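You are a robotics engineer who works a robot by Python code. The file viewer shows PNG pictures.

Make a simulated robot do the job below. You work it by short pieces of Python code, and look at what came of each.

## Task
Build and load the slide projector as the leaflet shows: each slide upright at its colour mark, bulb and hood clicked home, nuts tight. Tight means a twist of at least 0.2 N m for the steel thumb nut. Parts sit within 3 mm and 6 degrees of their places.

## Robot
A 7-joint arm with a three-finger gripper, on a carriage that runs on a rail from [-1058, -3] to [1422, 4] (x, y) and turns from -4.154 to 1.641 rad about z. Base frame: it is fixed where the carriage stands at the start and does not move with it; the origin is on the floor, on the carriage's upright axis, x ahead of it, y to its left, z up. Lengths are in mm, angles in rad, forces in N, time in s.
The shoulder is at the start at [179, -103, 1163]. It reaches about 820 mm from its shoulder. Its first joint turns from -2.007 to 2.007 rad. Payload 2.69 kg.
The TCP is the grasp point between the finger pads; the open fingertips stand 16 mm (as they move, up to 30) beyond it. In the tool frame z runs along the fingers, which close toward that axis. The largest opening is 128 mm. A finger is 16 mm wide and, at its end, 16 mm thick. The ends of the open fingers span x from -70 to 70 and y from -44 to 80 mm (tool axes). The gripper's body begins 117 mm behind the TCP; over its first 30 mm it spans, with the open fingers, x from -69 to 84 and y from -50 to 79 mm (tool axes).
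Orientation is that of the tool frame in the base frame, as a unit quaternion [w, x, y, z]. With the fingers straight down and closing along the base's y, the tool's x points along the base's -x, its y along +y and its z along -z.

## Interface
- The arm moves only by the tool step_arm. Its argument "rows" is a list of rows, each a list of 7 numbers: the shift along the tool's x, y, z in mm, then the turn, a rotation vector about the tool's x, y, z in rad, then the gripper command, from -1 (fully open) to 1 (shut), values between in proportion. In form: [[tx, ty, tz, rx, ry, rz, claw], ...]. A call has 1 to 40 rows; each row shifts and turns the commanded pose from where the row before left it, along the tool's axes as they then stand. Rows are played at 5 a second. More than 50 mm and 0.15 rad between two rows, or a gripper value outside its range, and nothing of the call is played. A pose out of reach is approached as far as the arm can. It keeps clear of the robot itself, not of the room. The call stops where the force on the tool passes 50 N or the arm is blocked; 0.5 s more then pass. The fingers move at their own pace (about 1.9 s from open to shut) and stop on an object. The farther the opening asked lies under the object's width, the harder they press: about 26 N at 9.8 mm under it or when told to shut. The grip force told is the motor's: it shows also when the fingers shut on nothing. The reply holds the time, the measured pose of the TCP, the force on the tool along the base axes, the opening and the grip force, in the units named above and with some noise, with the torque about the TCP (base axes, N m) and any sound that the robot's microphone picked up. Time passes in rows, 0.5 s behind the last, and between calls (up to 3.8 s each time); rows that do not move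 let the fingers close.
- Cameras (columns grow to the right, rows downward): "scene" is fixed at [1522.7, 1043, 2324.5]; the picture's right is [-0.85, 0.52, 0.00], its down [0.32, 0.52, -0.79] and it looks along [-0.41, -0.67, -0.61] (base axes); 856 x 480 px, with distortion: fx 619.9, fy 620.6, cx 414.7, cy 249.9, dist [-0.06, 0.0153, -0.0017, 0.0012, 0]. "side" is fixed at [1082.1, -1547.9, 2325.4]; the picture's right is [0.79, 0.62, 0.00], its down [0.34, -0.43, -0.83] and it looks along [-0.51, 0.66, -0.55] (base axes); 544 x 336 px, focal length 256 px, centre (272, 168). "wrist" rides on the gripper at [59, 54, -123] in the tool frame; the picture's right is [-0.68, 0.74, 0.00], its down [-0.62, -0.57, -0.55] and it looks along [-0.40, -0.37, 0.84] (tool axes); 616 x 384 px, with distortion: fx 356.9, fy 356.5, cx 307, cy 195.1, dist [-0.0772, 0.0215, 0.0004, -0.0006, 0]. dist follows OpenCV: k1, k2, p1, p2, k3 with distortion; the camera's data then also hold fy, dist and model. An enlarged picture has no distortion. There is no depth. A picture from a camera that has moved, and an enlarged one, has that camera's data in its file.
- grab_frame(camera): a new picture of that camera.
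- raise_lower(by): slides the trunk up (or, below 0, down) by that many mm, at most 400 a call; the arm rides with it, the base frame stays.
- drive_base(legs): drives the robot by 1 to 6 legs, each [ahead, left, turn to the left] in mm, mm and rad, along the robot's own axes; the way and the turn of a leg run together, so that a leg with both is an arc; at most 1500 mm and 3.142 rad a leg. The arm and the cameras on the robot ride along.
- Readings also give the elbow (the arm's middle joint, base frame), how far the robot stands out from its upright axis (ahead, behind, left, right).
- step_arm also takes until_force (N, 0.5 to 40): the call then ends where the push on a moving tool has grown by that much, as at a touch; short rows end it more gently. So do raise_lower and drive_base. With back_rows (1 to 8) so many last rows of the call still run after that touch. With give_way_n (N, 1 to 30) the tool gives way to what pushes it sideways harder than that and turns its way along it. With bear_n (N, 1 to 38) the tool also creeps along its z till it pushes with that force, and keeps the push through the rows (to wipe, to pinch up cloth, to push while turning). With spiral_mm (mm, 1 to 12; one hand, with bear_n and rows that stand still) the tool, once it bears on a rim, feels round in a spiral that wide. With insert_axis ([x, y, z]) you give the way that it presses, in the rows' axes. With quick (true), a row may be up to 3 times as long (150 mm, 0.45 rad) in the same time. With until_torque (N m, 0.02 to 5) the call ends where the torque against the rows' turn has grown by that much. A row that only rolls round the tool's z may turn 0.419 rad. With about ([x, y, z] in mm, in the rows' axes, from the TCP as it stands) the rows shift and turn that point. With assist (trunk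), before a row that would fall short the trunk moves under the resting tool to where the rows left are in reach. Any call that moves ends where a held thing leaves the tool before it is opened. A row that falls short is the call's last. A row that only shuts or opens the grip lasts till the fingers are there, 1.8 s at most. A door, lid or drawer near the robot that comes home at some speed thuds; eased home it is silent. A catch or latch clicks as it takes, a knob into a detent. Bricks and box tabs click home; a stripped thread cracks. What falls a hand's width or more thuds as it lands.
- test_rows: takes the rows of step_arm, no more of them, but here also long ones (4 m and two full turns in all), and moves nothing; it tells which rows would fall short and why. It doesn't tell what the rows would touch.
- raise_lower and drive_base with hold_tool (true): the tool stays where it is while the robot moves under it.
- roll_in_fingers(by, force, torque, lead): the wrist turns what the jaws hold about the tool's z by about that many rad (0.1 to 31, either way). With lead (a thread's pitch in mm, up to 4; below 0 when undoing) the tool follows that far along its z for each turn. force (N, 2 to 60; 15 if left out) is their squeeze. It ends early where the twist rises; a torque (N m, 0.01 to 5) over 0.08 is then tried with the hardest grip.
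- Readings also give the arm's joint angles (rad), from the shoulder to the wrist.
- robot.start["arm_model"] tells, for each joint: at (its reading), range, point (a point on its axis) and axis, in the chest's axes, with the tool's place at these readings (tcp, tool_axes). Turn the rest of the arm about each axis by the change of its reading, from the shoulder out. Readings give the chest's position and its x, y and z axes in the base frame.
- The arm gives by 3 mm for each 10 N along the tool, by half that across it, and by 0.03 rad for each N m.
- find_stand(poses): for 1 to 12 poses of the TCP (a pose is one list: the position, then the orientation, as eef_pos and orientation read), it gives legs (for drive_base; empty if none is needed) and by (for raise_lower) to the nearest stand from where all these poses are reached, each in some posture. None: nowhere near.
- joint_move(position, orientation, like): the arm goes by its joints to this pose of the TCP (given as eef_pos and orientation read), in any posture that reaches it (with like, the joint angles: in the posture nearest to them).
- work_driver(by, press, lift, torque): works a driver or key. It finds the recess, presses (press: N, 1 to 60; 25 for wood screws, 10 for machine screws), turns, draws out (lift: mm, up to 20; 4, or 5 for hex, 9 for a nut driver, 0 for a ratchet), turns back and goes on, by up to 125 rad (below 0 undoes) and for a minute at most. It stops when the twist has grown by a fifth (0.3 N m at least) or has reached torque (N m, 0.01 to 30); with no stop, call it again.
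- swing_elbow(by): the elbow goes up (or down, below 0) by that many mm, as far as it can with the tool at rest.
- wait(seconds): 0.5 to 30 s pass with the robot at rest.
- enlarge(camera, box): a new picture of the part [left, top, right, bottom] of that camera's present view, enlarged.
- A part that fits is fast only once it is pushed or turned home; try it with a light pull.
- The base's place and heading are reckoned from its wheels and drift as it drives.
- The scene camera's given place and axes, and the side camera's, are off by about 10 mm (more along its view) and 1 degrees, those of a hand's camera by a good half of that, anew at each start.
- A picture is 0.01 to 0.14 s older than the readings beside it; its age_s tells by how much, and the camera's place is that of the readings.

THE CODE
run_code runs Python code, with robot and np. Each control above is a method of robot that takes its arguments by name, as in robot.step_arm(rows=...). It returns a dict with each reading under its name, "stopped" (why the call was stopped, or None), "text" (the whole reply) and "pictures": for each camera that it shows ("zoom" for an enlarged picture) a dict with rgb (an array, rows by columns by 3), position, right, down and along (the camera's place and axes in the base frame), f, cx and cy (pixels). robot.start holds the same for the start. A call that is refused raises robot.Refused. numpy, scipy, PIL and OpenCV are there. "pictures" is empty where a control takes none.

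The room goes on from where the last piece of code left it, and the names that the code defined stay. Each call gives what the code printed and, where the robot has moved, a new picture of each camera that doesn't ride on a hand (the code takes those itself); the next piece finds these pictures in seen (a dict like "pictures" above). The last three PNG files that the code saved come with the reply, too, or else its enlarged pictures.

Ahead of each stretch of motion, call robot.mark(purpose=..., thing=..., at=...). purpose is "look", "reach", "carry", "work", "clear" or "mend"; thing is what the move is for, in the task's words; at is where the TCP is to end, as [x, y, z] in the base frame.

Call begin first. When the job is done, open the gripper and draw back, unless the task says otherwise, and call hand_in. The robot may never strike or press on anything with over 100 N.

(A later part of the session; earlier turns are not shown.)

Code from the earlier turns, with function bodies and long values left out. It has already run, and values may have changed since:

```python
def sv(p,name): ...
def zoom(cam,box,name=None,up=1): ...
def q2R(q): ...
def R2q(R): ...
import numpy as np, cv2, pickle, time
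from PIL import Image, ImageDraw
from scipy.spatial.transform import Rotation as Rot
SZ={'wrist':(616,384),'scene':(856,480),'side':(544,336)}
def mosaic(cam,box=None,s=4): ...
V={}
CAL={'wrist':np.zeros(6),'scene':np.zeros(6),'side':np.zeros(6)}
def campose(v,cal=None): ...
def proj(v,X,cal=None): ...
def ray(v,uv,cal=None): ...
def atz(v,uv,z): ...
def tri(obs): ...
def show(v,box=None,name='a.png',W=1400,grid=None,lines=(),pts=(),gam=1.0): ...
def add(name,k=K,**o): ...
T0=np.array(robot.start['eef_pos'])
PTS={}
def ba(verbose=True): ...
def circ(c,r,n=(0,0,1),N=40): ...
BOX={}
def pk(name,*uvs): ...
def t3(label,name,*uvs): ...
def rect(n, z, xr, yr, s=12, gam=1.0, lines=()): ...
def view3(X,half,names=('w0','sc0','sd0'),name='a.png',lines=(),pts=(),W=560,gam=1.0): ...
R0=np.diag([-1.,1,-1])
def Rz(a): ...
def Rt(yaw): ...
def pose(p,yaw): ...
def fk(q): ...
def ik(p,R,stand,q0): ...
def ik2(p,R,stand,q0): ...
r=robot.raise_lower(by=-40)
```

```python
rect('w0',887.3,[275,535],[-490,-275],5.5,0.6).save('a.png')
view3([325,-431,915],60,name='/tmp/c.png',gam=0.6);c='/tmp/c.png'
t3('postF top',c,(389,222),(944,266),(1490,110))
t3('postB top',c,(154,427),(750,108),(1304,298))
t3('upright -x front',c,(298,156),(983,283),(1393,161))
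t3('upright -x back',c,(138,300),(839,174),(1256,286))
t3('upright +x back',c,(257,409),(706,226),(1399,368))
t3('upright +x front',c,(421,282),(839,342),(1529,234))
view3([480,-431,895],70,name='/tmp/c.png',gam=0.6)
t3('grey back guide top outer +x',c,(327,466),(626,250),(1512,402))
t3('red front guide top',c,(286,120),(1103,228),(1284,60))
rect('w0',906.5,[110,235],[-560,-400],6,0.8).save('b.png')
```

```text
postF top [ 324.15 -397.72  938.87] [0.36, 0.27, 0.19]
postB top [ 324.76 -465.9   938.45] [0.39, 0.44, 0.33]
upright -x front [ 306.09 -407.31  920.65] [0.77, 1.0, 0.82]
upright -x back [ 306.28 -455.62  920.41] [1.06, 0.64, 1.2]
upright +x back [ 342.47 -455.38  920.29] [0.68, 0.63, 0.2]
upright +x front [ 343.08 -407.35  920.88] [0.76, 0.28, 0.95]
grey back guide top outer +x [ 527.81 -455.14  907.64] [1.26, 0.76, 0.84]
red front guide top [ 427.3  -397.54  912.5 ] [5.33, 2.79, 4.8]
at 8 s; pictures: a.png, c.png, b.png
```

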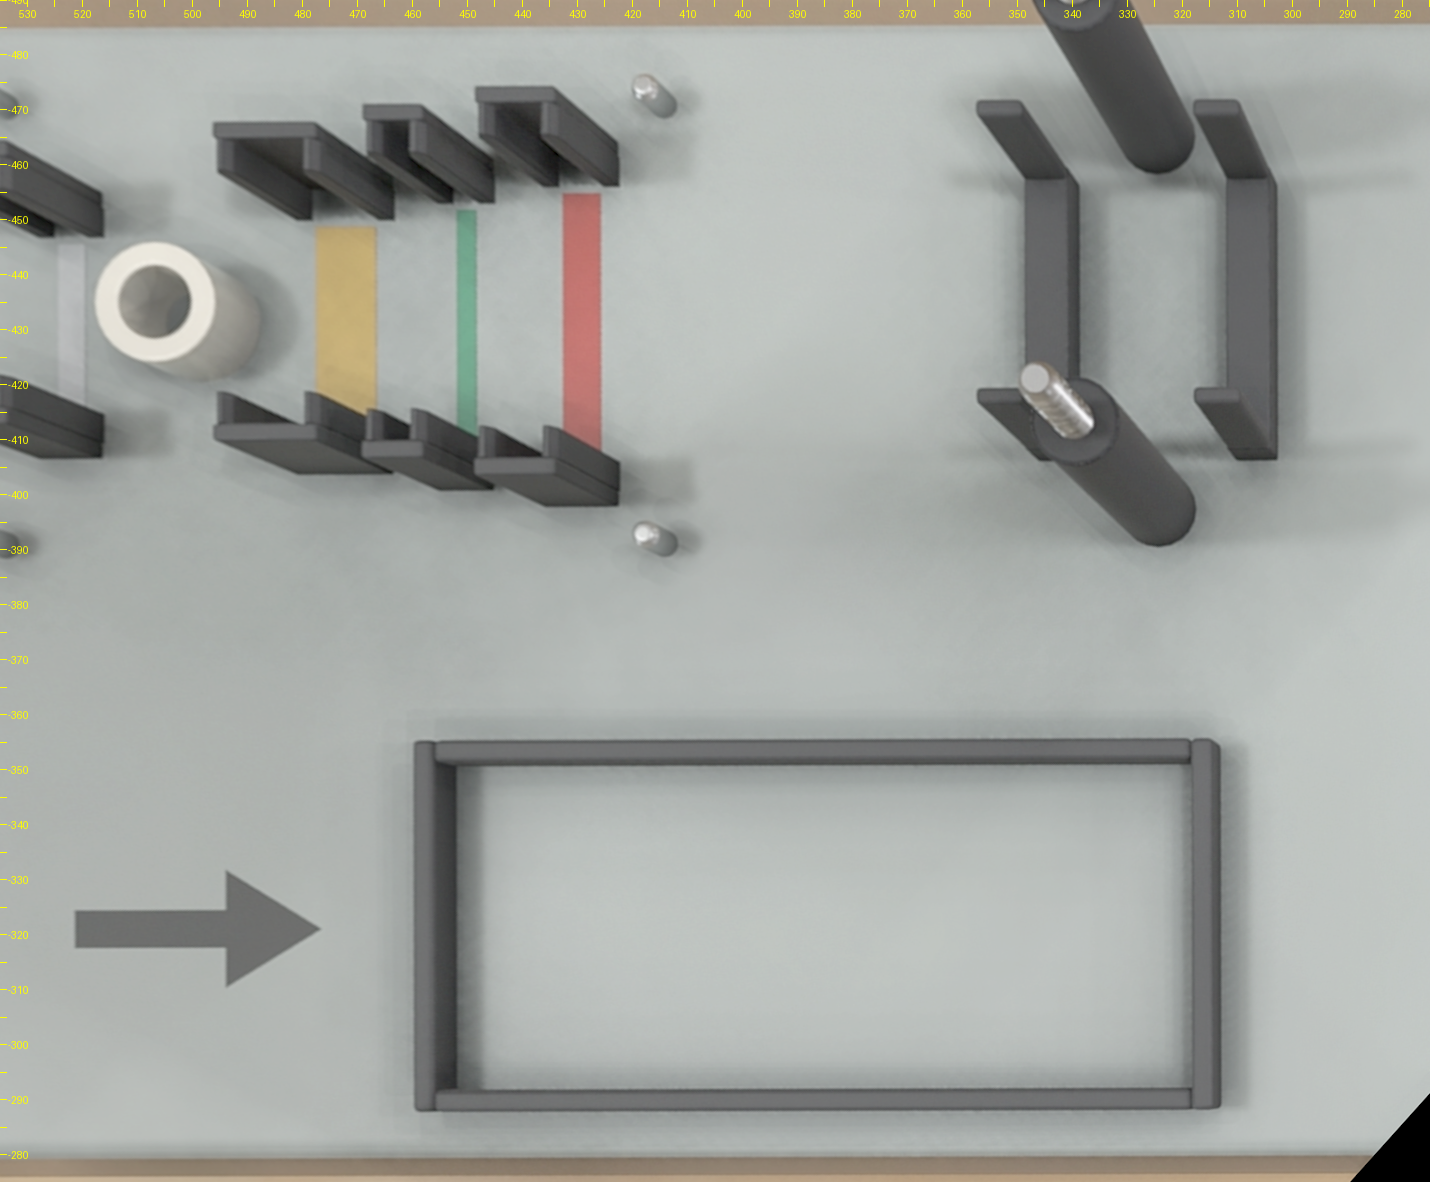

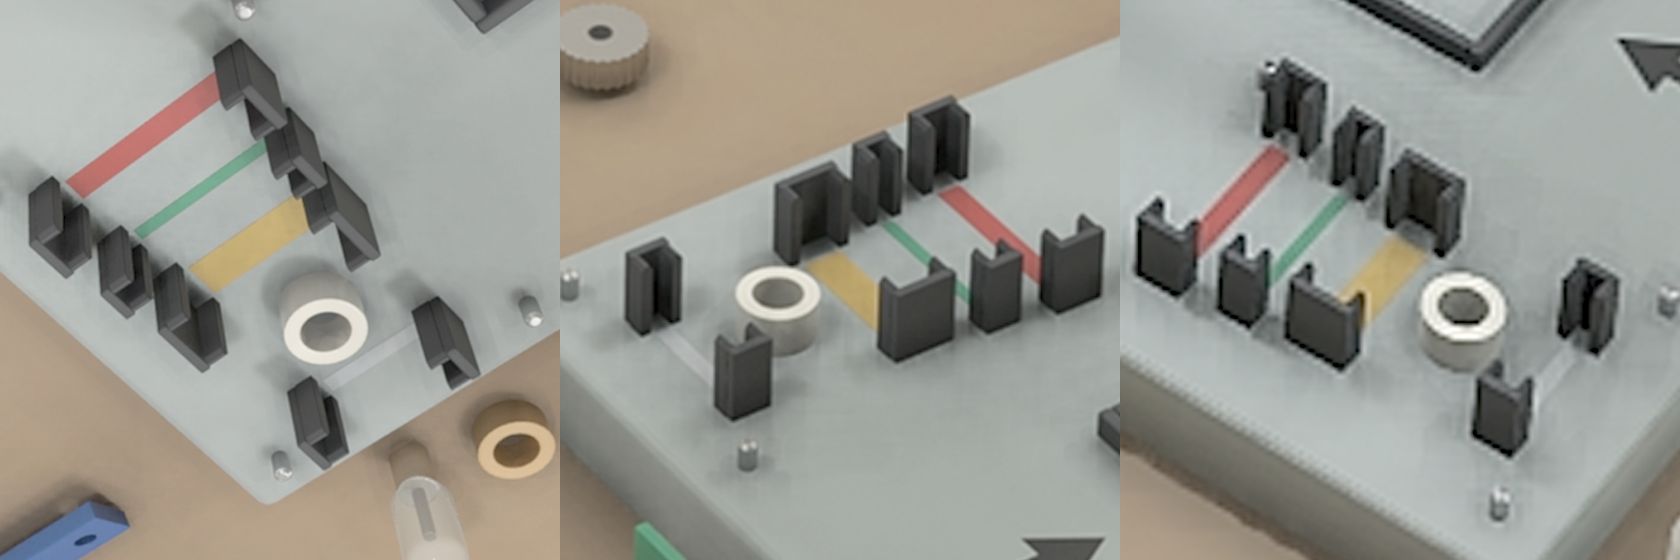

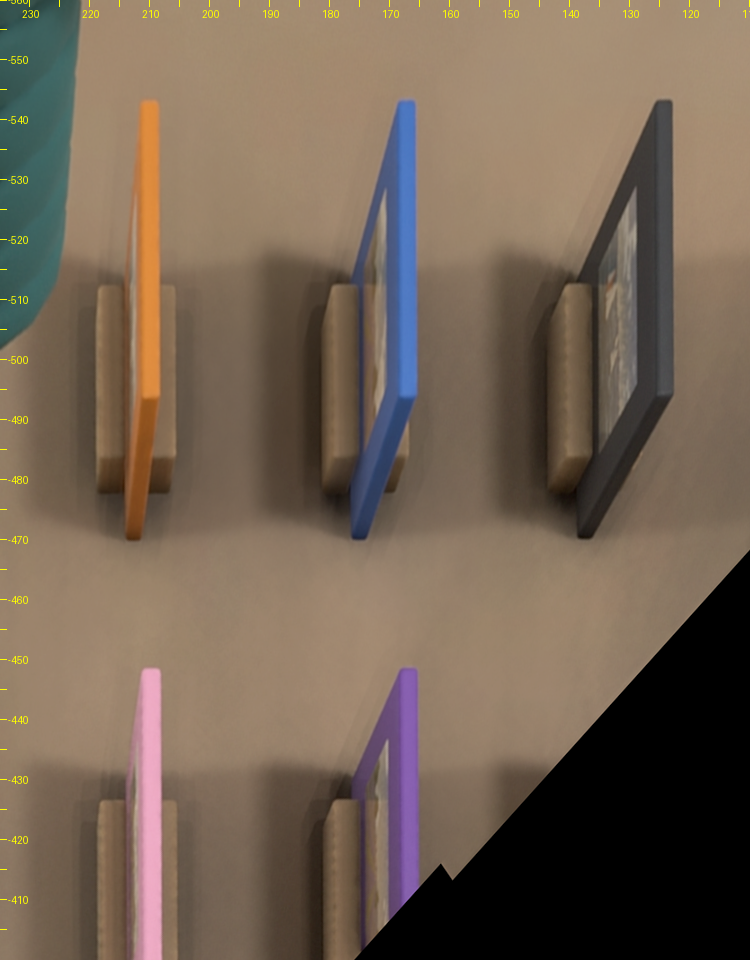

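```python
lib2=r'''
from scipy.ndimage import map_coordinates, gaussian_filter1d
I3=np.eye(3)
def RV(v): return Rot.from_rotvec(v).as_matrix()
def box(c,h,R=I3,edges=True): return dict(k='box',c=np.array(c,float),R=R,h=np.array(h,float),e=edges)
def cyl(c,r,h,R=I3,solid=True,parts='tbs'): return dict(k='cyl',c=np.array(c,float),R=R,r=r,h=h,solid=solid,parts=parts,e=bool(parts))
def poly(p): return dict(k='poly',p=np.array(p,float),e=True)
def xf(prims,p,R):
    out=[]
    for q in prims:
        q=dict(q)
        if q['k']=='poly': q['p']=q['p']@R.T+p
        else: q['c']=R@q['c']+p; q['R']=R@q['R']
        out.append(q)
    return out
_E=[(np.array(a,float),np.array(b,float)) for a,b in
    [((-1,s,t),(1,s,t)) for s in(-1,1) for t in(-1,1)]+[((s,-1,t),(s,1,t)) for s in(-1,1) for t in(-1,1)]+[((s,t,-1),(s,t,1)) for s in(-1,1) for t in(-1,1)]]
_EA=np.array([a for a,b in _E]);_EB=np.array([b for a,b in _E])
def segs(q,P):
    if q['k']=='box': return (_EA*q['h'])@q['R'].T+q['c'],(_EB*q['h'])@q['R'].T+q['c']
    if q['k']=='poly': return q['p'],np.roll(q['p'],-1,0)
    l=(P-q['c'])@q['R'];d=max(np.hypot(l[0],l[1]),q['r']+1e-3);a=np.arctan2(l[1],l[0]);b=np.arccos(q['r']/d)
    A=np.array([[q['r']*np.cos(a+s*b),q['r']*np.sin(a+s*b),0] for s in(-1,1)])
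    return A@q['R'].T+q['c'],(A+[0,0,q['h']])@q['R'].T+q['c']
def layout(q,P,step):
    L={}
    if q['k']!='cyl' or 's' in q['parts']:
        A,B=segs(q,P);l=np.linalg.norm(B-A,axis=1);ii=[];tt=[]
        for i,li in enumerate(l):
            if li<1.9: continue
            n=max(1,int((li-1.6)/step));ii+=[i]*n;tt+=list((0.8+(np.arange(n)+0.5)/n*(li-1.6))/li)
        L['i']=np.array(ii,int);L['t']=np.array(tt)
    if q['k']=='cyl':
        n=max(10,int(2*np.pi*q['r']/step));a=np.arange(n)/n*2*np.pi
        zz=[z for z,c in((0,'b'),(1,'t')) if c in q['parts']]
        if zz: L['a']=np.tile(a,len(zz));L['z']=np.repeat(zz,n)
    return L
def samples(q,P,L):
    X=[];T=[]
    if 'i' in L and len(L['i']):
        A,B=segs(q,P);D=(B-A)[L['i']];X.append(A[L['i']]+D*L['t'][:,None]);T.append(D/np.linalg.norm(D,axis=1)[:,None])
    if 'a' in L:
        a=L['a'];X.append(np.c_[q['r']*np.cos(a),q['r']*np.sin(a),L['z']*q['h']]@q['R'].T+q['c']);T.append(np.c_[-np.sin(a),np.cos(a),0*a]@q['R'].T)
    if not X: return np.zeros((0,3)),np.zeros((0,3))
    return np.vstack(X),np.vstack(T)
def hidden(X,P,prims,eps=0.12):
    hid=np.zeros(len(X),bool)
    for q in prims:
        if q['k']=='poly' or not q.get('solid',True): continue
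        o=(X-q['c'])@q['R'];d=(P-X)@q['R'];d=np.where(abs(d)<1e-9,1e-9,d)
        if q['k']=='box':
            h=np.maximum(q['h']-eps,1e-3);t1=(-h-o)/d;t2=(h-o)/d;lo_=np.minimum(t1,t2).max(1);hi_=np.maximum(t1,t2).min(1)
        else:
            r=q['r']-eps;a=(d[:,:2]**2).sum(1);b=(o[:,:2]*d[:,:2]).sum(1);c=(o[:,:2]**2).sum(1)-r*r;D=b*b-a*c;s=np.sqrt(np.maximum(D,0))
            t1=(eps-o[:,2])/d[:,2];t2=(q['h']-eps-o[:,2])/d[:,2]
            lo_=np.maximum((-b-s)/a,np.minimum(t1,t2));hi_=np.where(D>0,np.minimum((-b+s)/a,np.maximum(t1,t2)),-1)
        hid|=(hi_>np.maximum(lo_,0))&(lo_<1)
    return hid
def m6(n): return np.array([M.get(f'{n}.{i}',0.) for i in range(6)])
def set6(n,p,R):
    for i,x in enumerate(np.r_[p,Rot.from_matrix(R).as_rotvec()]): M[f'{n}.{i}']=float(x)
def get6(n):
    x=m6(n);return x[:3],RV(x[3:])
def k6(n,idx=range(6)): return [f'{n}.{i}' for i in idx]
def campose(v,cal=None):
    # wrist views: tool pose (v['T'], corrected by its own six numbers) times the hand-eye pose
    if v['cam']=='wrist':
        p,R=toolpose(v);hp,hR=get6('he');return p+R@hp,R@hR
    c=m6(v['cam']);return v['P']+v['R']@c[:3],v['R']@RV(c[3:])
def toolpose(v):
    c=m6(v['name']);return v['T'][0]+c[:3],RV(c[3:])@v['T'][1]
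def world(v,names):
    return [q for n in names for q in OBJ[n](v)]
def measure(v,X,T,w,minc=6):
    uv=proj(v,X);tg=proj(v,X+0.1*T)-uv;ln=np.linalg.norm(tg,axis=1);tg=tg/np.maximum(ln,1e-9)[:,None];nr=np.c_[-tg[:,1],tg[:,0]]
    s=np.arange(-w-3,w+3.01,0.5);pr=0;blk=np.zeros(len(X),bool)
    if 'f32' not in v: v['f32']=(255*(v['img']/255.)**0.75).astype(np.float32)
    for o in(-1.5,0,1.5):
        g=(uv[:,None]+nr[:,None]*s[None,:,None]+o*tg[:,None]-0.5).astype(np.float32)
        a=np.concatenate([cv2.remap(v['f32'],g[i:i+30000,:,0],g[i:i+30000,:,1],cv2.INTER_LINEAR) for i in range(0,len(g),30000)]);pr=pr+a/3;blk|=(a.sum(2)<0.5).any(1)
    G=np.linalg.norm(gaussian_filter1d(pr,1.8,axis=1,order=1),axis=2)*2
    pk_=(G[:,1:-1]>=G[:,:-2])&(G[:,1:-1]>G[:,2:])&(abs(s[1:-1])<=w)[None]
    sc=np.where(pk_,np.minimum(G[:,1:-1],40)*np.exp(-0.5*(s[1:-1]/(0.6*w))**2),0);j=sc.argmax(1)+1;i=np.arange(len(X))
    a,b,c=G[i,j-1],G[i,j],G[i,j+1];off=s[j]+0.25*(a-c)/np.minimum(a-2*b+c,-1e-6)
    ok=(sc.max(1)>0)&(b>minc)&~blk
    return uv+nr*off[:,None],nr,np.where(ok,np.minimum(b,25)/25,0)
def fit(views,objs,params,occ=(),ws=(8,5,3,3),step=1.5,prior={},minc=6,verbose=True):
    x_init=np.array([M.setdefault(p,0.) for p in params])
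    isrot=np.array([p[-2:] in('.3','.4','.5') or p.endswith('ang') for p in params]);dx=np.where(isrot,1e-4,1e-2)
    sg=np.array([prior.get(p,0.05 if r else 5.) for p,r in zip(params,isrot)])
    for w in ws:
        D=[]
        for vn in views:
            v=V[vn];P,R=campose(v);pr=world(v,objs);allp=pr+world(v,[o for o in occ if o not in objs])
            ww=w if v['cam']=='wrist' else max(1.5,w*0.4)
            idx=[i for i,q in enumerate(pr) if q['e']];Ls=[layout(pr[i],P,step) for i in idx]
            if not idx: continue
            S=[samples(pr[i],P,L) for i,L in zip(idx,Ls)];X=np.vstack([s[0] for s in S]);T=np.vstack([s[1] for s in S])
            uv=proj(v,X);h_,w_=v['img'].shape[:2];m=((X-P)@R[:,2]>10)&(uv[:,0]>10)&(uv[:,0]<w_-10)&(uv[:,1]>10)&(uv[:,1]<h_-10)
            m[m]=~hidden(X[m],P,allp)
            if m.sum()==0: continue
            tu,nr,wt=measure(v,X[m],T[m],ww,minc);mm=np.flatnonzero(m)[wt>0]
            if len(mm): D.append((v,idx,Ls,mm,tu[wt>0],nr[wt>0],wt[wt>0],ww,int(m.sum())))
        def res():
            out=[]
            for v,idx,Ls,mm,tu,nr,wt,ww,_ in D:
                P,R=campose(v);pr=world(v,objs);X=np.vstack([samples(pr[i],P,L)[0] for i,L in zip(idx,Ls)])[mm]
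                out.append(((proj(v,X)-tu)*nr).sum(1))
            return np.concatenate(out)
        r0=res();J=np.zeros((len(r0),len(params)))
        for k,p in enumerate(params):
            M[p]+=dx[k];J[:,k]=(res()-r0)/dx[k];M[p]-=dx[k]
        wt=np.concatenate([d[6] for d in D]);cc=np.concatenate([np.full(len(d[6]),max(0.7,d[7]*0.3)) for d in D]);x=np.array([M[p] for p in params]);d_=np.zeros(len(params))
        for it in range(12):
            r=r0+J@d_;W=wt/(1+(r/cc)**2)/4
            H=J.T@(W[:,None]*J)+np.diag(1/sg**2);d_=np.linalg.solve(H,-J.T@(W*r0)-(x-x_init)/sg**2)
        for p,xx in zip(params,x+d_): M[p]=float(xx)
    r=r0+J@d_;sd=np.sqrt(np.diag(np.linalg.inv(H)));o=0;st={}
    for d in D:
        n=len(d[6]);st[d[0]['name']]=f"{n}/{d[8]} med {np.median(abs(r[o:o+n])):.2f}";o+=n
    if verbose:
        print(st)
        if verbose!='short': print(' '.join(f"{p}={np.degrees(M[p]) if r_ else M[p]:.2f}({np.degrees(s) if r_ else s:.2f})" for p,s,r_ in zip(params,sd,isrot)))
def overlay(vn,objs,X=None,half=None,name='a.png',W=1100,occ=(),gam=0.75,step=1.0):
    v=V[vn];P,R=campose(v);pr=world(v,objs);allp=pr+world(v,[o for o in occ if o not in objs])
    if X is None: b=np.array([0,0,v['img'].shape[1],v['img'].shape[0]],float)
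    else:
        uv=proj(v,X);h=half*v['f']/((np.array(X)-P)@R[:,2]);b=np.array([uv[0]-h,uv[1]-0.72*h,uv[0]+h,uv[1]+0.72*h])
    im=show(v,b,None,W,gam=gam);k=min(W/(b[2]-b[0]),W*0.72/(b[3]-b[1]));d=ImageDraw.Draw(im)
    Xs=[samples(q,P,layout(q,P,step))[0] for q in pr if q['e']]
    if Xs:
        Xs=np.vstack(Xs);Xs=Xs[((Xs-P)@R[:,2]>10)];Xs=Xs[~hidden(Xs,P,allp)]
        for u,w in (proj(v,Xs)-b[:2])*k-0.5: d.rectangle([u-0.5,w-0.5,u+0.5,w+0.5],fill=(255,0,255))
    BOX[name]=(vn,b,k)
    if name is None: return im
    im.save(name)
def pk1(name,u,w):
    vn,b,k=BOX[name];return {vn:b[:2]+(np.array([u,w])+0.5)/k}
'''
open('lib2.py','w').write(lib2)
oldpose={n:campose(V[n]) for n in ('w0','w1')}
exec(lib2)
M={};OBJ={}
for n in V: V[n]['name']=n
for c in ('scene','side'):
    for i in range(6): M[f'{c}.{i}']=float(CAL[c][i])
P,R=oldpose['w0']; set6('he',R0.T@(P-T0),R0.T@R); print(m6('he'))
V['w0']['T']=(T0,R0); V['w1']['T']=(np.array([659.5,-348.3,1094.0]),R0)
ZB=887.3
M.update(dict(gh=20.,sockx=498.3,sockh=11.,sockro=10.5,sockri=6.4,postx=324.3,posty=-431.5,posth=51.5,studh=70.,frx=384.3,fry=-321.2,frlx=67.5,frly=29.,frh=6.,frw=4.,cry=22.6,crh=33.5,crz=8.,arx=476.8,ary=-321.1,zt=856.5))
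SL={'grey':(522.1,5,42),'yellow':(472.1,11,48),'green':(450.1,3.6,54),'red':(429.2,7,60)}
for n,(x,t,w) in SL.items(): M['sx_'+n]=x;M['st_'+n]=t;M['sw_'+n]=w
def o_base(v):
    L=[];y0=-431.
    for n in SL:
        x,t,w=M['sx_'+n],M['st_'+n],M['sw_'+n];hw=w/2-6
        if n!='grey': L.append(poly([[x-t/2,y0-hw,ZB],[x+t/2,y0-hw,ZB],[x+t/2,y0+hw,ZB],[x-t/2,y0+hw,ZB]]))
        gh=M['gh']
        for s in(-1,1):
            L.append(box([x,y0+s*(w/2+0.6+1.25),ZB+gh/2],[t/2+3.1,1.25,gh/2]))
            for u in(-1,1): L.append(box([x+u*(t/2+0.6+1.25),y0+s*(w/2-2.2),ZB+gh/2],[1.25,2.8,gh/2]))
    L+=[cyl([M['sockx'],y0,ZB],M['sockro'],M['sockh']),cyl([M['sockx'],y0,ZB],M['sockri'],M['sockh'],solid=False,parts='t')]
    for s in(-1,1):
        for u in(-1,1): L.append(cyl([474.3+60*s,y0+40*u,ZB],2.3,5,parts='sb'))
        L+=[cyl([M['postx'],M['posty']+34*s,ZB],6.8,M['posth']),cyl([M['postx'],M['posty']+34*s,ZB+M['posth']],3,M['studh']-M['posth']-1,parts='s')]
        L.append(box([M['postx']+18*s,M['posty'],ZB+M['crz']/2],[4,M['cry']+2.5,M['crz']/2]))
        for u in(-1,1): L.append(box([M['postx']+18*s,M['posty']+u*(M['cry']+1.25),ZB+M['crh']/2],[4,1.25,M['crh']/2]))
        fw,fh=M['frw'],M['frh']
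        L.append(box([M['frx']+s*(M['frlx']+fw/2),M['fry'],ZB+fh/2],[fw/2,M['frly']+fw,fh/2]))
        L.append(box([M['frx'],M['fry']+s*(M['frly']+fw/2),ZB+fh/2],[M['frlx'],fw/2,fh/2]))
    L.append(poly(np.array([[0,0,0],[17.1,10.7,0],[17.1,3.4,0],[44.6,3.4,0],[44.6,-3.4,0],[17.1,-3.4,0],[17.1,-10.7,0]])+[M['arx'],M['ary'],ZB]))
    L.append(box([414,-383,ZB-15.2],[131,102,15],edges=False))
    return L
OBJ['base']=o_base
FA=np.radians([90,210,330])
def o_fing(v):
    if 'T' not in v: return []
    n=v['name'];L=[]
    for i,a in enumerate(FA):
        Rr=M.get(n+'_R',72.)+M.get(f'{n}_dR{i}',0);tz=M.get(n+'_tz',16.);e=np.array([np.cos(a),np.sin(a),0]);tg=np.array([-e[1],e[0],0])
        Rf=RV(tg*M.get(f'{n}_f{i}ang',0));tip=Rr*e+[0,0,tz];dn=Rf[:,2]
        L.append(cyl(tip-dn*24,M.get('fr',7.9),22.5,Rf,parts='s'))
        L.append(cyl(tip-dn*1.5,7.2,1.5,Rf,parts=''))
        L.append(cyl(tip-dn*85+e*1.5,10.5,61,Rf,parts=''))
        for zz in(32,73): L.append(cyl(tip-dn*zz+e*5-tg*11,10,22,np.c_[e,-dn*0+np.cross(tg,e),tg],parts=''))
        b=35*e+[0,0,-117];k=tip-dn*73;d=k-b;ln=np.linalg.norm(d);d/=ln
        L.append(cyl(b,11,ln,np.c_[tg,np.cross(d,tg),d],parts=''))
    return xf(L,*toolpose(v))
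OBJ['fing']=o_fing
fit(['w0'],['fing'],k6('he')+['fr'],ws=(14,8,5,4,4),prior={'he.3':0.003,'he.4':0.003,'he.5':0.003})
print(m6('he'))
fit(['w0'],['base'],k6('w0'),occ=['fing'])
overlay('w0',['base','fing'],W=1700,step=1.5)
```

```text
[  66.8    50.97 -122.53   -0.3    -0.67    2.22]
Traceback (most recent call last):
  File "code20", line 191, in <module>
    fit(['w0'],['fing'],k6('he')+['fr'],ws=(14,8,5,4,4),prior={'he.3':0.003,'he.4':0.003,'he.5':0.003})
    ~~~^^^^^^^^^^^^^^^^^^^^^^^^^^^^^^^^^^^^^^^^^^^^^^^^^^^^^^^^^^^^^^^^^^^^^^^^^^^^^^^^^^^^^^^^^^^^^^^^
ValueError: need at least one array to concatenate
at 8 s; pictures: none, as the robot has not moved
```

```python
M['fr']=7.9
fit(['w0'],['fing'],k6('he')+['fr'],ws=(14,8,5,4,4),prior={'he.3':0.003,'he.4':0.003,'he.5':0.003})
print(m6('he'))
fit(['w0'],['base'],k6('w0'),occ=['fing'])
overlay('w0',['base','fing'],W=1700,step=1.5)
```

```text
{'w0': '48/48 med 0.40'}
he.0=66.63(0.34) he.1=50.64(0.36) he.2=-122.53(5.00) he.3=-16.94(0.17) he.4=-38.52(0.17) he.5=127.37(0.11) fr=7.87(0.04)
[  66.63   50.64 -122.53   -0.3    -0.67    2.22]
{'w0': '2456/2773 med 0.60'}
w0.0=-0.55(0.22) w0.1=1.08(0.25) w0.2=-0.23(0.21) w0.3=-0.17(0.06) w0.4=-0.10(0.06) w0.5=-0.00(0.02)
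at 8 s; pictures: a.png
```

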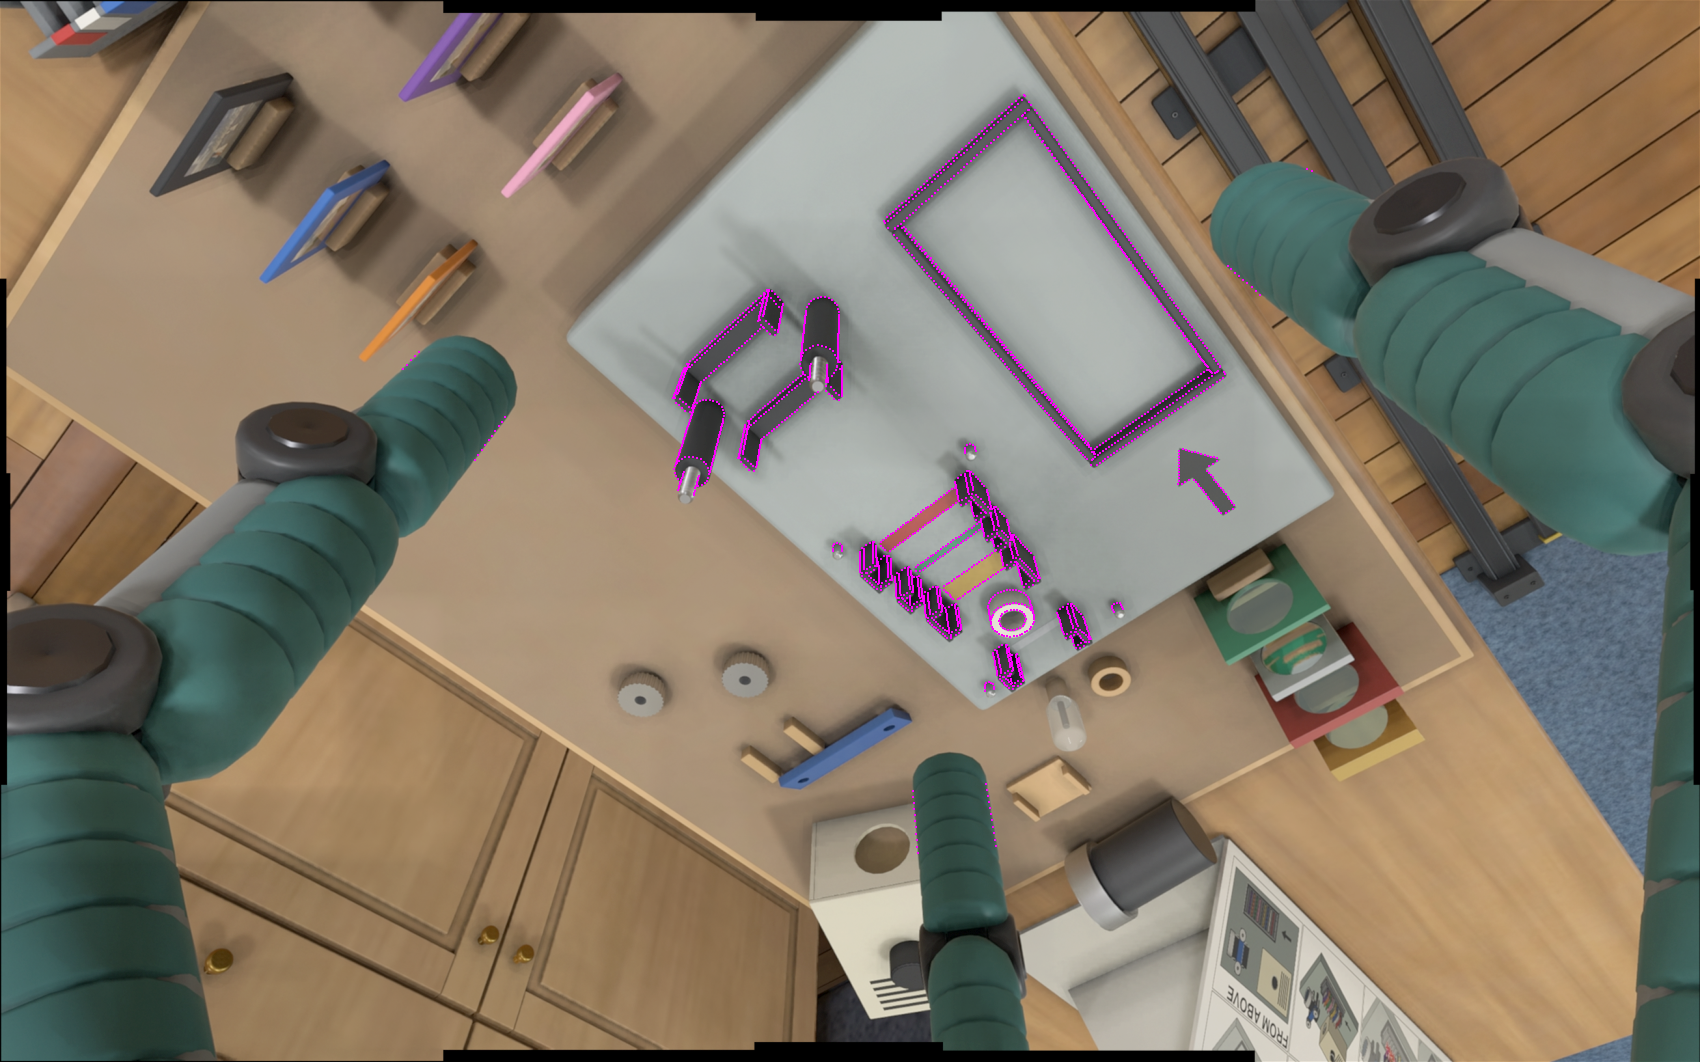

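```python
def mkplate(n,c,t,w,h):
    set6(n,np.array(c,float),I3);M[n+'_t']=t;M[n+'_w']=w;M[n+'_h']=h
    OBJ[n]=lambda v,n=n: xf([box([0,0,0],[M[n+'_t']/2,M[n+'_w']/2,M[n+'_h']/2])],*get6(n))
PL={'green':583.4,'grey':620.4,'red':657.4,'yellow':694.2}
for n,x in PL.items(): mkplate('p'+n,[x,-337.6,882.5],SL[n][1],SL[n][2],52)
SD={'orange':(210,-518.3),'blue':(167.2,-518.3),'black':(124.2,-518.3),'pink':(210,-423.3),'purple':(167.2,-423.3),'red':(124.2,-423.3),'yellow':(210,-328.3),'green':(167.2,-328.3),'white':(124.2,-328.3)}
for n,(x,y) in SD.items(): mkplate('s'+n,[x,y,881.5],3,50,50)
def o_stands(v):
    L=[]
    for n,x in PL.items():
        for s in(-1,1): L.append(box([x+s*(SL[n][1]/2+3.3),-337.6,864.5],[2.6,16,8],edges=False))
    for n,(x,y) in SD.items():
        for s in(-1,1): L.append(box([x+s*4.7,y,864.5],[2.6,16,8],edges=False))
    return L
OBJ['stands']=o_stands
set6('bulb',np.array([583.9,-455.7,856.5]),I3);M.update(bulbr=9.,bulbfr=6.)
OBJ['bulb']=lambda v: xf([cyl([0,0,0],M['bulbfr'],15,parts='sb'),cyl([0,0,24],M['bulbr'],17,parts='s'),cyl([0,0,41],7,8,parts=''),cyl([0,0,17],7,8,parts='')],*get6('bulb'))
set6('ring',np.array([594.0,-427.6,856.5]),I3);M.update(ringh=10.,ringro=11.,ringri=6.5)
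OBJ['ring']=lambda v: xf([cyl([0,0,0],M['ringro'],M['ringh'],parts='ts'),cyl([0,0,0],M['ringri'],M['ringh'],solid=False,parts='t')],*get6('ring'))
M.update(nutr=12.7)
def mknut(n,c):
    set6(n,np.array(c,float),I3)   # origin: centre of the top face
    OBJ[n]=lambda v,n=n: xf([cyl([0,0,-10],M['nutr'],10,parts='ts'),cyl([0,0,-10],3.2,10,solid=False,parts='t')],*get6(n))
mknut('nutA',PTS['nutA']);mknut('nutB',PTS['nutB'])
PLN=['p'+n for n in PL];SDN=['s'+n for n in SD]
for n in('w0',):
    for i in range(6): M[f'{n}.{i}']=0.
ALL=['base','bulb','ring','nutA','nutB']+PLN+SDN
fit(['w1'],['base','ring','nutA']+PLN,k6('w1'),occ=['fing','stands','bulb'],ws=(16,12,8,5,3),prior={'w1.3':0.003,'w1.4':0.003,'w1.5':0.005})
par=k6('w0')+k6('w1')+k6('scene')+k6('side')+['gh','sockx','sockh','sockro','sockri','postx','posty','posth','frx','fry','frlx','frly','frh','frw','cry','crh','crz','arx','ary','bulbr','bulbfr','ringro','ringri','nutr']
par+=[a+n for a in('sx_','st_','sw_') for n in SL]
for n in ['bulb','ring','nutA','nutB']+SDN: par+=k6(n,range(3))
for n in PLN: par+=k6(n,range(3))+[n+'_t',n+'_w',n+'_h']
t=time.time()
fit(['w0','w1','sc0','sd0'],ALL,par,occ=['fing','stands'],ws=(6,4,3),step=2.5,prior={**{f'{c}.{i}':30 for c in('scene','side') for i in range(3)},'bulb.2':0.5})
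print(time.time()-t)
```

```text
{'w1': '915/1068 med 0.62'}
w1.0=2.82(0.24) w1.1=-0.07(0.24) w1.2=-1.10(0.17) w1.3=-0.13(0.07) w1.4=0.16(0.07) w1.5=-0.14(0.02)
{'w0': '2491/2700 med 0.26', 'w1': '600/679 med 0.31', 'sc0': '2748/3114 med 0.16', 'sd0': '2845/3152 med 0.18'}
w0.0=-0.59(0.41) w0.1=2.18(0.33) w0.2=1.40(0.49) w0.3=-0.24(0.07) w0.4=-0.01(0.05) w0.5=-0.10(0.03) w1.0=2.23(0.48) w1.1=0.87(0.41) w1.2=-0.17(0.53) w1.3=-0.44(0.11) w1.4=-0.08(0.11) w1.5=-0.08(0.04) scene.0=-4.10(2.12) scene.1=5.97(2.62) scene.2=7.96(2.96) scene.3=0.15(0.07) scene.4=0.15(0.05) scene.5=0.94(0.04) side.0=-4.39(3.54) side.1=-5.00(3.92) side.2=-2.28(2.34) side.3=-0.12(0.11) side.4=0.17(0.10) side.5=-0.24(0.07) gh=21.59(0.15) sockx=498.45(0.20) sockh=11.87(0.18) sockro=10.47(0.09) sockri=6.46(0.12) postx=324.16(0.26) posty=-431.08(0.12) posth=52.45(0.40) frx=384.28(0.22) fry=-320.91(0.14) frlx=67.73(0.10) frly=29.49(0.05) frh=7.05(0.14) frw=3.76(0.06) cry=22.42(0.10) crh=33.21(0.40) crz=7.56(0.26) arx=477.14(0.27) ary=-320.82(0.17) bulbr=8.92(0.16) bulbfr=5.90(0.24) ringro=10.99(0.07) ringri=6.68(0.10) nutr=12.70(0.09) sx_grey=522.54(0.20) sx_yellow=472.43(0.20) sx_green=450.37(0.20) sx_red=429.32(0.20) st_grey=5.35(0.12) st_yellow=11.33(0.19) st_green=3.80(0.18) st_red=7.14(0.17) sw_grey=42.25(0.14) sw_yellow=48.27(0.16) sw_green=54.31(0.19) sw_red=60.29(0.19) bulb.0=583.54(0.27) bulb.1=-456.05(0.25) bulb.2=856.57(0.45) ring.0=594.57(0.24) ring.1=-427.99(0.14) ring.2=857.14(0.23) nutA.0=454.39(0.24) nutA.1=-578.28(0.27) nutA.2=870.36(0.30) nutB.0=425.43(0.29) nutB.1=-633.47(0.37) nutB.2=870.38(0.37) sorange.0=208.84(0.36) sorange.1=-518.48(0.33) sorange.2=881.78(0.39) sblue.0=165.67(0.41) sblue.1=-518.74(0.35) sblue.2=881.46(0.43) sblack.0=122.45(0.48) sblack.1=-519.28(0.37) sblack.2=880.90(0.55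) spink.0=208.81(0.36) spink.1=-423.31(0.27) spink.2=881.54(0.36) spurple.0=165.59(0.41) spurple.1=-423.27(0.32) spurple.2=881.38(0.44) sred.0=122.65(0.58) sred.1=-423.59(0.45) sred.2=881.49(0.53) syellow.0=208.85(0.53) syellow.1=-328.03(0.46) syellow.2=881.59(0.53) sgreen.0=165.74(0.56) sgreen.1=-328.15(0.46) sgreen.2=881.48(0.54) swhite.0=122.73(0.64) swhite.1=-328.15(0.51) swhite.2=881.41(0.58) pgreen.0=583.48(0.24) pgreen.1=-337.80(0.15) pgreen.2=883.13(0.36) pgreen_t=3.49(0.14) pgreen_w=53.66(0.18) pgreen_h=51.69(0.65) pgrey.0=620.57(0.27) pgrey.1=-337.75(0.17) pgrey.2=883.14(0.70) pgrey_t=4.88(0.11) pgrey_w=42.10(0.22) pgrey_h=51.74(1.36) pred.0=657.65(0.30) pred.1=-337.74(0.17) pred.2=883.06(0.31) pred_t=6.86(0.11) pred_w=59.71(0.16) pred_h=51.59(0.48) pyellow.0=694.64(0.34) pyellow.1=-337.73(0.18) pyellow.2=883.10(0.42) pyellow_t=10.85(0.13) pyellow_w=47.71(0.17) pyellow_h=51.65(0.73)
12.112819194793701
at 8 s; pictures: none, as the robot has not moved
```

```python
lib3=r'''
from scipy.spatial.transform import Slerp
def claw(w): return float(np.clip(1-w/64.,-1,1))
def plan(wps,w=None,v=36.,om=0.13,blend=35.,acc=0.45,wfrom=0):
    """wps: list of (pos, R or yaw or None). Rows on a rounded path with eased speed."""
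    P=[S['p']];Rs=[S['R']]
    for p,R in wps:
        P.append(np.array(p,float));Rs.append(None if R is None else (Rt(R) if np.isscalar(R) else R))
    if Rs[-1] is None: Rs[-1]=[R for R in Rs if R is not None][-1]
    P=np.array(P);n=len(P);ln=np.linalg.norm(np.diff(P,axis=0),axis=1);cum=np.r_[0,np.cumsum(np.maximum(ln,1e-3))]
    u=np.linspace(0,cum[-1],1500);X=np.stack([np.interp(u,cum,P[:,i]) for i in range(3)],1)
    bl=np.broadcast_to(blend,(max(n-2,1),))
    for k in range(1,n-1):
        b=min(bl[k-1],ln[k-1]*(0.95 if k==1 else 0.5),ln[k]*(0.95 if k==n-2 else 0.5))
        if b<1e-3: continue
        m=abs(u-cum[k])<b;t=((u[m]-cum[k]+b)/(2*b))[:,None];A=P[k]+(P[k-1]-P[k])/ln[k-1]*b;B=P[k]+(P[k+1]-P[k])/ln[k]*b
        X[m]=(1-t)**2*A+2*t*(1-t)*P[k]+t**2*B
    ki=[i for i in range(n) if Rs[i] is not None];RR=Slerp(cum[ki],Rot.from_matrix([Rs[i] for i in ki]))(np.clip(u,0,cum[-1]))
    dp=np.linalg.norm(np.diff(X,axis=0),axis=1);da=(RR[:-1].inv()*RR[1:]).magnitude()
    vv=np.broadcast_to(v,(n-1,));vs=vv[np.clip(np.searchsorted(cum,u[1:])-1,0,n-2)]
    ds=np.maximum(np.maximum(dp/vv.max(),da/om),1e-9);lim=np.r_[0.12,np.minimum(1,ds/np.maximum(dp/vs,1e-9))];lim[-1]=0.12
    for i in range(1,len(lim)): lim[i]=min(lim[i],np.sqrt(lim[i-1]**2+2*acc*ds[i-1]))
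    for i in range(len(lim)-2,-1,-1): lim[i]=min(lim[i],np.sqrt(lim[i+1]**2+2*acc*ds[i]))
    T=np.r_[0,np.cumsum(ds*2/(lim[1:]+lim[:-1]))];N=max(1,int(np.ceil(T[-1])));ui=np.interp(np.arange(1,N+1)/N*T[-1],T,u)
    Xi=np.stack([np.interp(ui,u,X[:,i]) for i in range(3)],1);Ri=Slerp(u,RR)(np.clip(ui,0,u[-1])).as_matrix()
    rows=[];p,R=S['p'],S['R'];w0=S['w']
    for i,(x,Rn) in enumerate(zip(Xi,Ri)):
        ww=w0 if (w is None or ui[i]<wfrom) else w
        rows.append([float(a) for a in np.r_[R.T@(x-p),Rot.from_matrix(R.T@Rn).as_rotvec(),claw(ww)]]);p,R=x,Rn
    return rows,p,R
LOG=[]
def brief(r):
    ex=[l for l in r['text'].split('\n') if not l.startswith(('time','eef_pos','orientation','force:','ft_torque','grip_','joint angles','elbow','trunk','robot x','stands','chest'))]
    e=np.degrees(Rot.from_matrix(q2R(r['orientation'])@S['R'].T).as_rotvec())
    print(f"t{r['time']} pos{r['eef_pos']} read-est{np.array(r['eef_pos'])-S['p']} rot{e} F{r['force']} T{r['ft_torque']} w{r['grip_width']} g{r['grip_force']} q{np.array(r['joint angles'])} stop={r['stopped']} {ex}")
    S['last']=r;LOG.append((S['p'].copy(),S['R'].copy(),{k:x for k,x in r.items() if k!='pictures'}))
def go(wps,w=None,hold=0,wend=None,test=True,kw={},**k):
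    rows,p,R=plan(wps,w,**k) if wps else ([],S['p'],S['R'])
    wn=S['w'] if w is None else w
    if wend is not None: wn=wend
    rows+=[[0,0,0,0,0,0,claw(wn)]]*hold
    if test and wps and len(rows)<=40:
        t=robot.test_rows(rows=rows)['text']
        if 'short' in t and not t.lower().startswith(('no ','all')): print('TEST:',t);raise RuntimeError('rows fall short')
    for i in range(0,len(rows),40):
        r=robot.step_arm(rows=rows[i:i+40],**kw)
        if r['stopped']: break
    if r['stopped']:
        S['p']=np.array(r['eef_pos'])-S['off'];S['R']=R if len(rows)<=40 and Rot.from_matrix(R.T@S['R']).magnitude()<0.02 else q2R(r['orientation'])
    else: S['p'],S['R']=p,R
    S['w']=wn;brief(r);return r
def fingR(w): return w/2+8
def fingtz(R): return 30-(58-np.sqrt(58**2-(R-34.3)**2))
def snap(n,box=None,s=4):
    V[n]=mosaic('wrist',box,s);V[n]['name']=n;V[n]['T']=(S['p'].copy(),S['R'].copy());V[n]['read']=S['last']
    for i in range(6): M[f'{n}.{i}']=0.
    M[n+'_R']=fingR(S['last']['grip_width']);M[n+'_tz']=fingtz(M[n+'_R'])
def snapf(n,cam,X,s=6):
    v0=V['sc0' if cam=='scene' else 'sd0'];uv=proj(v0,X);x=(uv-[v0['cx'],v0['cy']])/v0['f'];W,H=SZ[cam]
    c=x*(1-0.06*(x@x))*620+[414.7,249.9] if cam=='scene' else x*256+[272,168]
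    V[n]=mosaic(cam,[c[0]-W/s/2,c[1]-H/s/2,c[0]+W/s/2,c[1]+H/s/2],s);V[n]['name']=n
def adopt(n):
    S['p']=S['p']+m6(n)[:3];print('tool at',S['p'],'rot err',np.degrees(m6(n)[3:]))
'''
open('lib3.py','w').write(lib3);exec(lib3)
S=dict(p=toolpose(V['w1'])[0],R=R0.copy(),w=128,off=np.array([-2.,-1,0]))
rows,p,R=plan([([624,-337.7,962],-30)],28)
print(np.array(rows)); print(robot.test_rows(rows=rows)['text'])
```

```text
[[ 3.01  0.78 10.52  0.    0.    0.04  0.56]
 [ 6.95  1.49 24.04  0.    0.    0.1   0.56]
 [ 9.2   1.06 31.35  0.    0.    0.12  0.56]
 [ 9.26 -0.09 31.35  0.    0.    0.12  0.56]
 [ 7.04 -0.95 24.04  0.    0.    0.1   0.56]
 [ 3.03 -0.71 10.52  0.    0.    0.04  0.56]]
every row is in reach
at 8 s; pictures: scene, side
```

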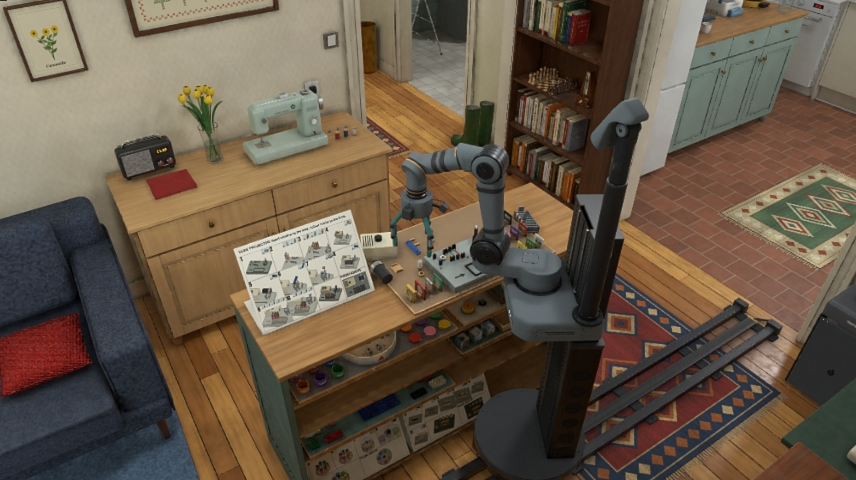

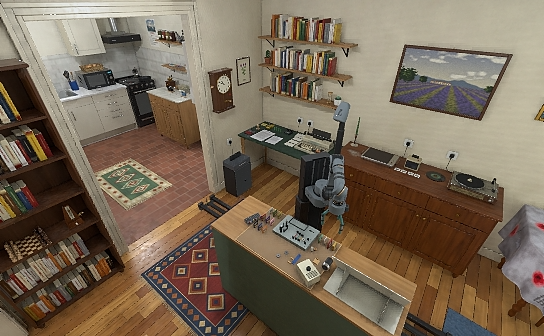

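```python
exec(lib3.replace("if 'short' in t and not t.lower().startswith(('no ','all'))","if not t.startswith('every row is in reach')"))
lib3=lib3.replace("if 'short' in t and not t.lower().startswith(('no ','all'))","if not t.startswith('every row is in reach')");open('lib3.py','w').write(lib3)
robot.mark(purpose='reach',thing='mirror',at=[624,-338,913])
go([([624,-337.7,962],-30)],28,v=28)
snap('w2');snapf('sc','scene',S['p']);snapf('sd','side',S['p'])
overlay('w2',ALL+['fing'],W=1600,occ=['stands'])
view3(S['p']+[0,0,10],90,names=('sc','sd'),name='b.png',W=700)
```

```text
t10.2 pos[624.8, -340.3, 960.3] read-est[ 0.8 -2.6 -1.7] rot[0.14 0.08 0.09] F[-0.5, 0.4, 0.1] T[-0.01, -0.02, 0.01] w28.0 g0.1 q[ 0.19  0.4   0.15  2.46 -0.16  0.61 -0.77] stop=None ["joints allow a turn about the tool's z of: [4.014, -2.618]"]
at 10 s; pictures: scene, side, a.png, b.png
```

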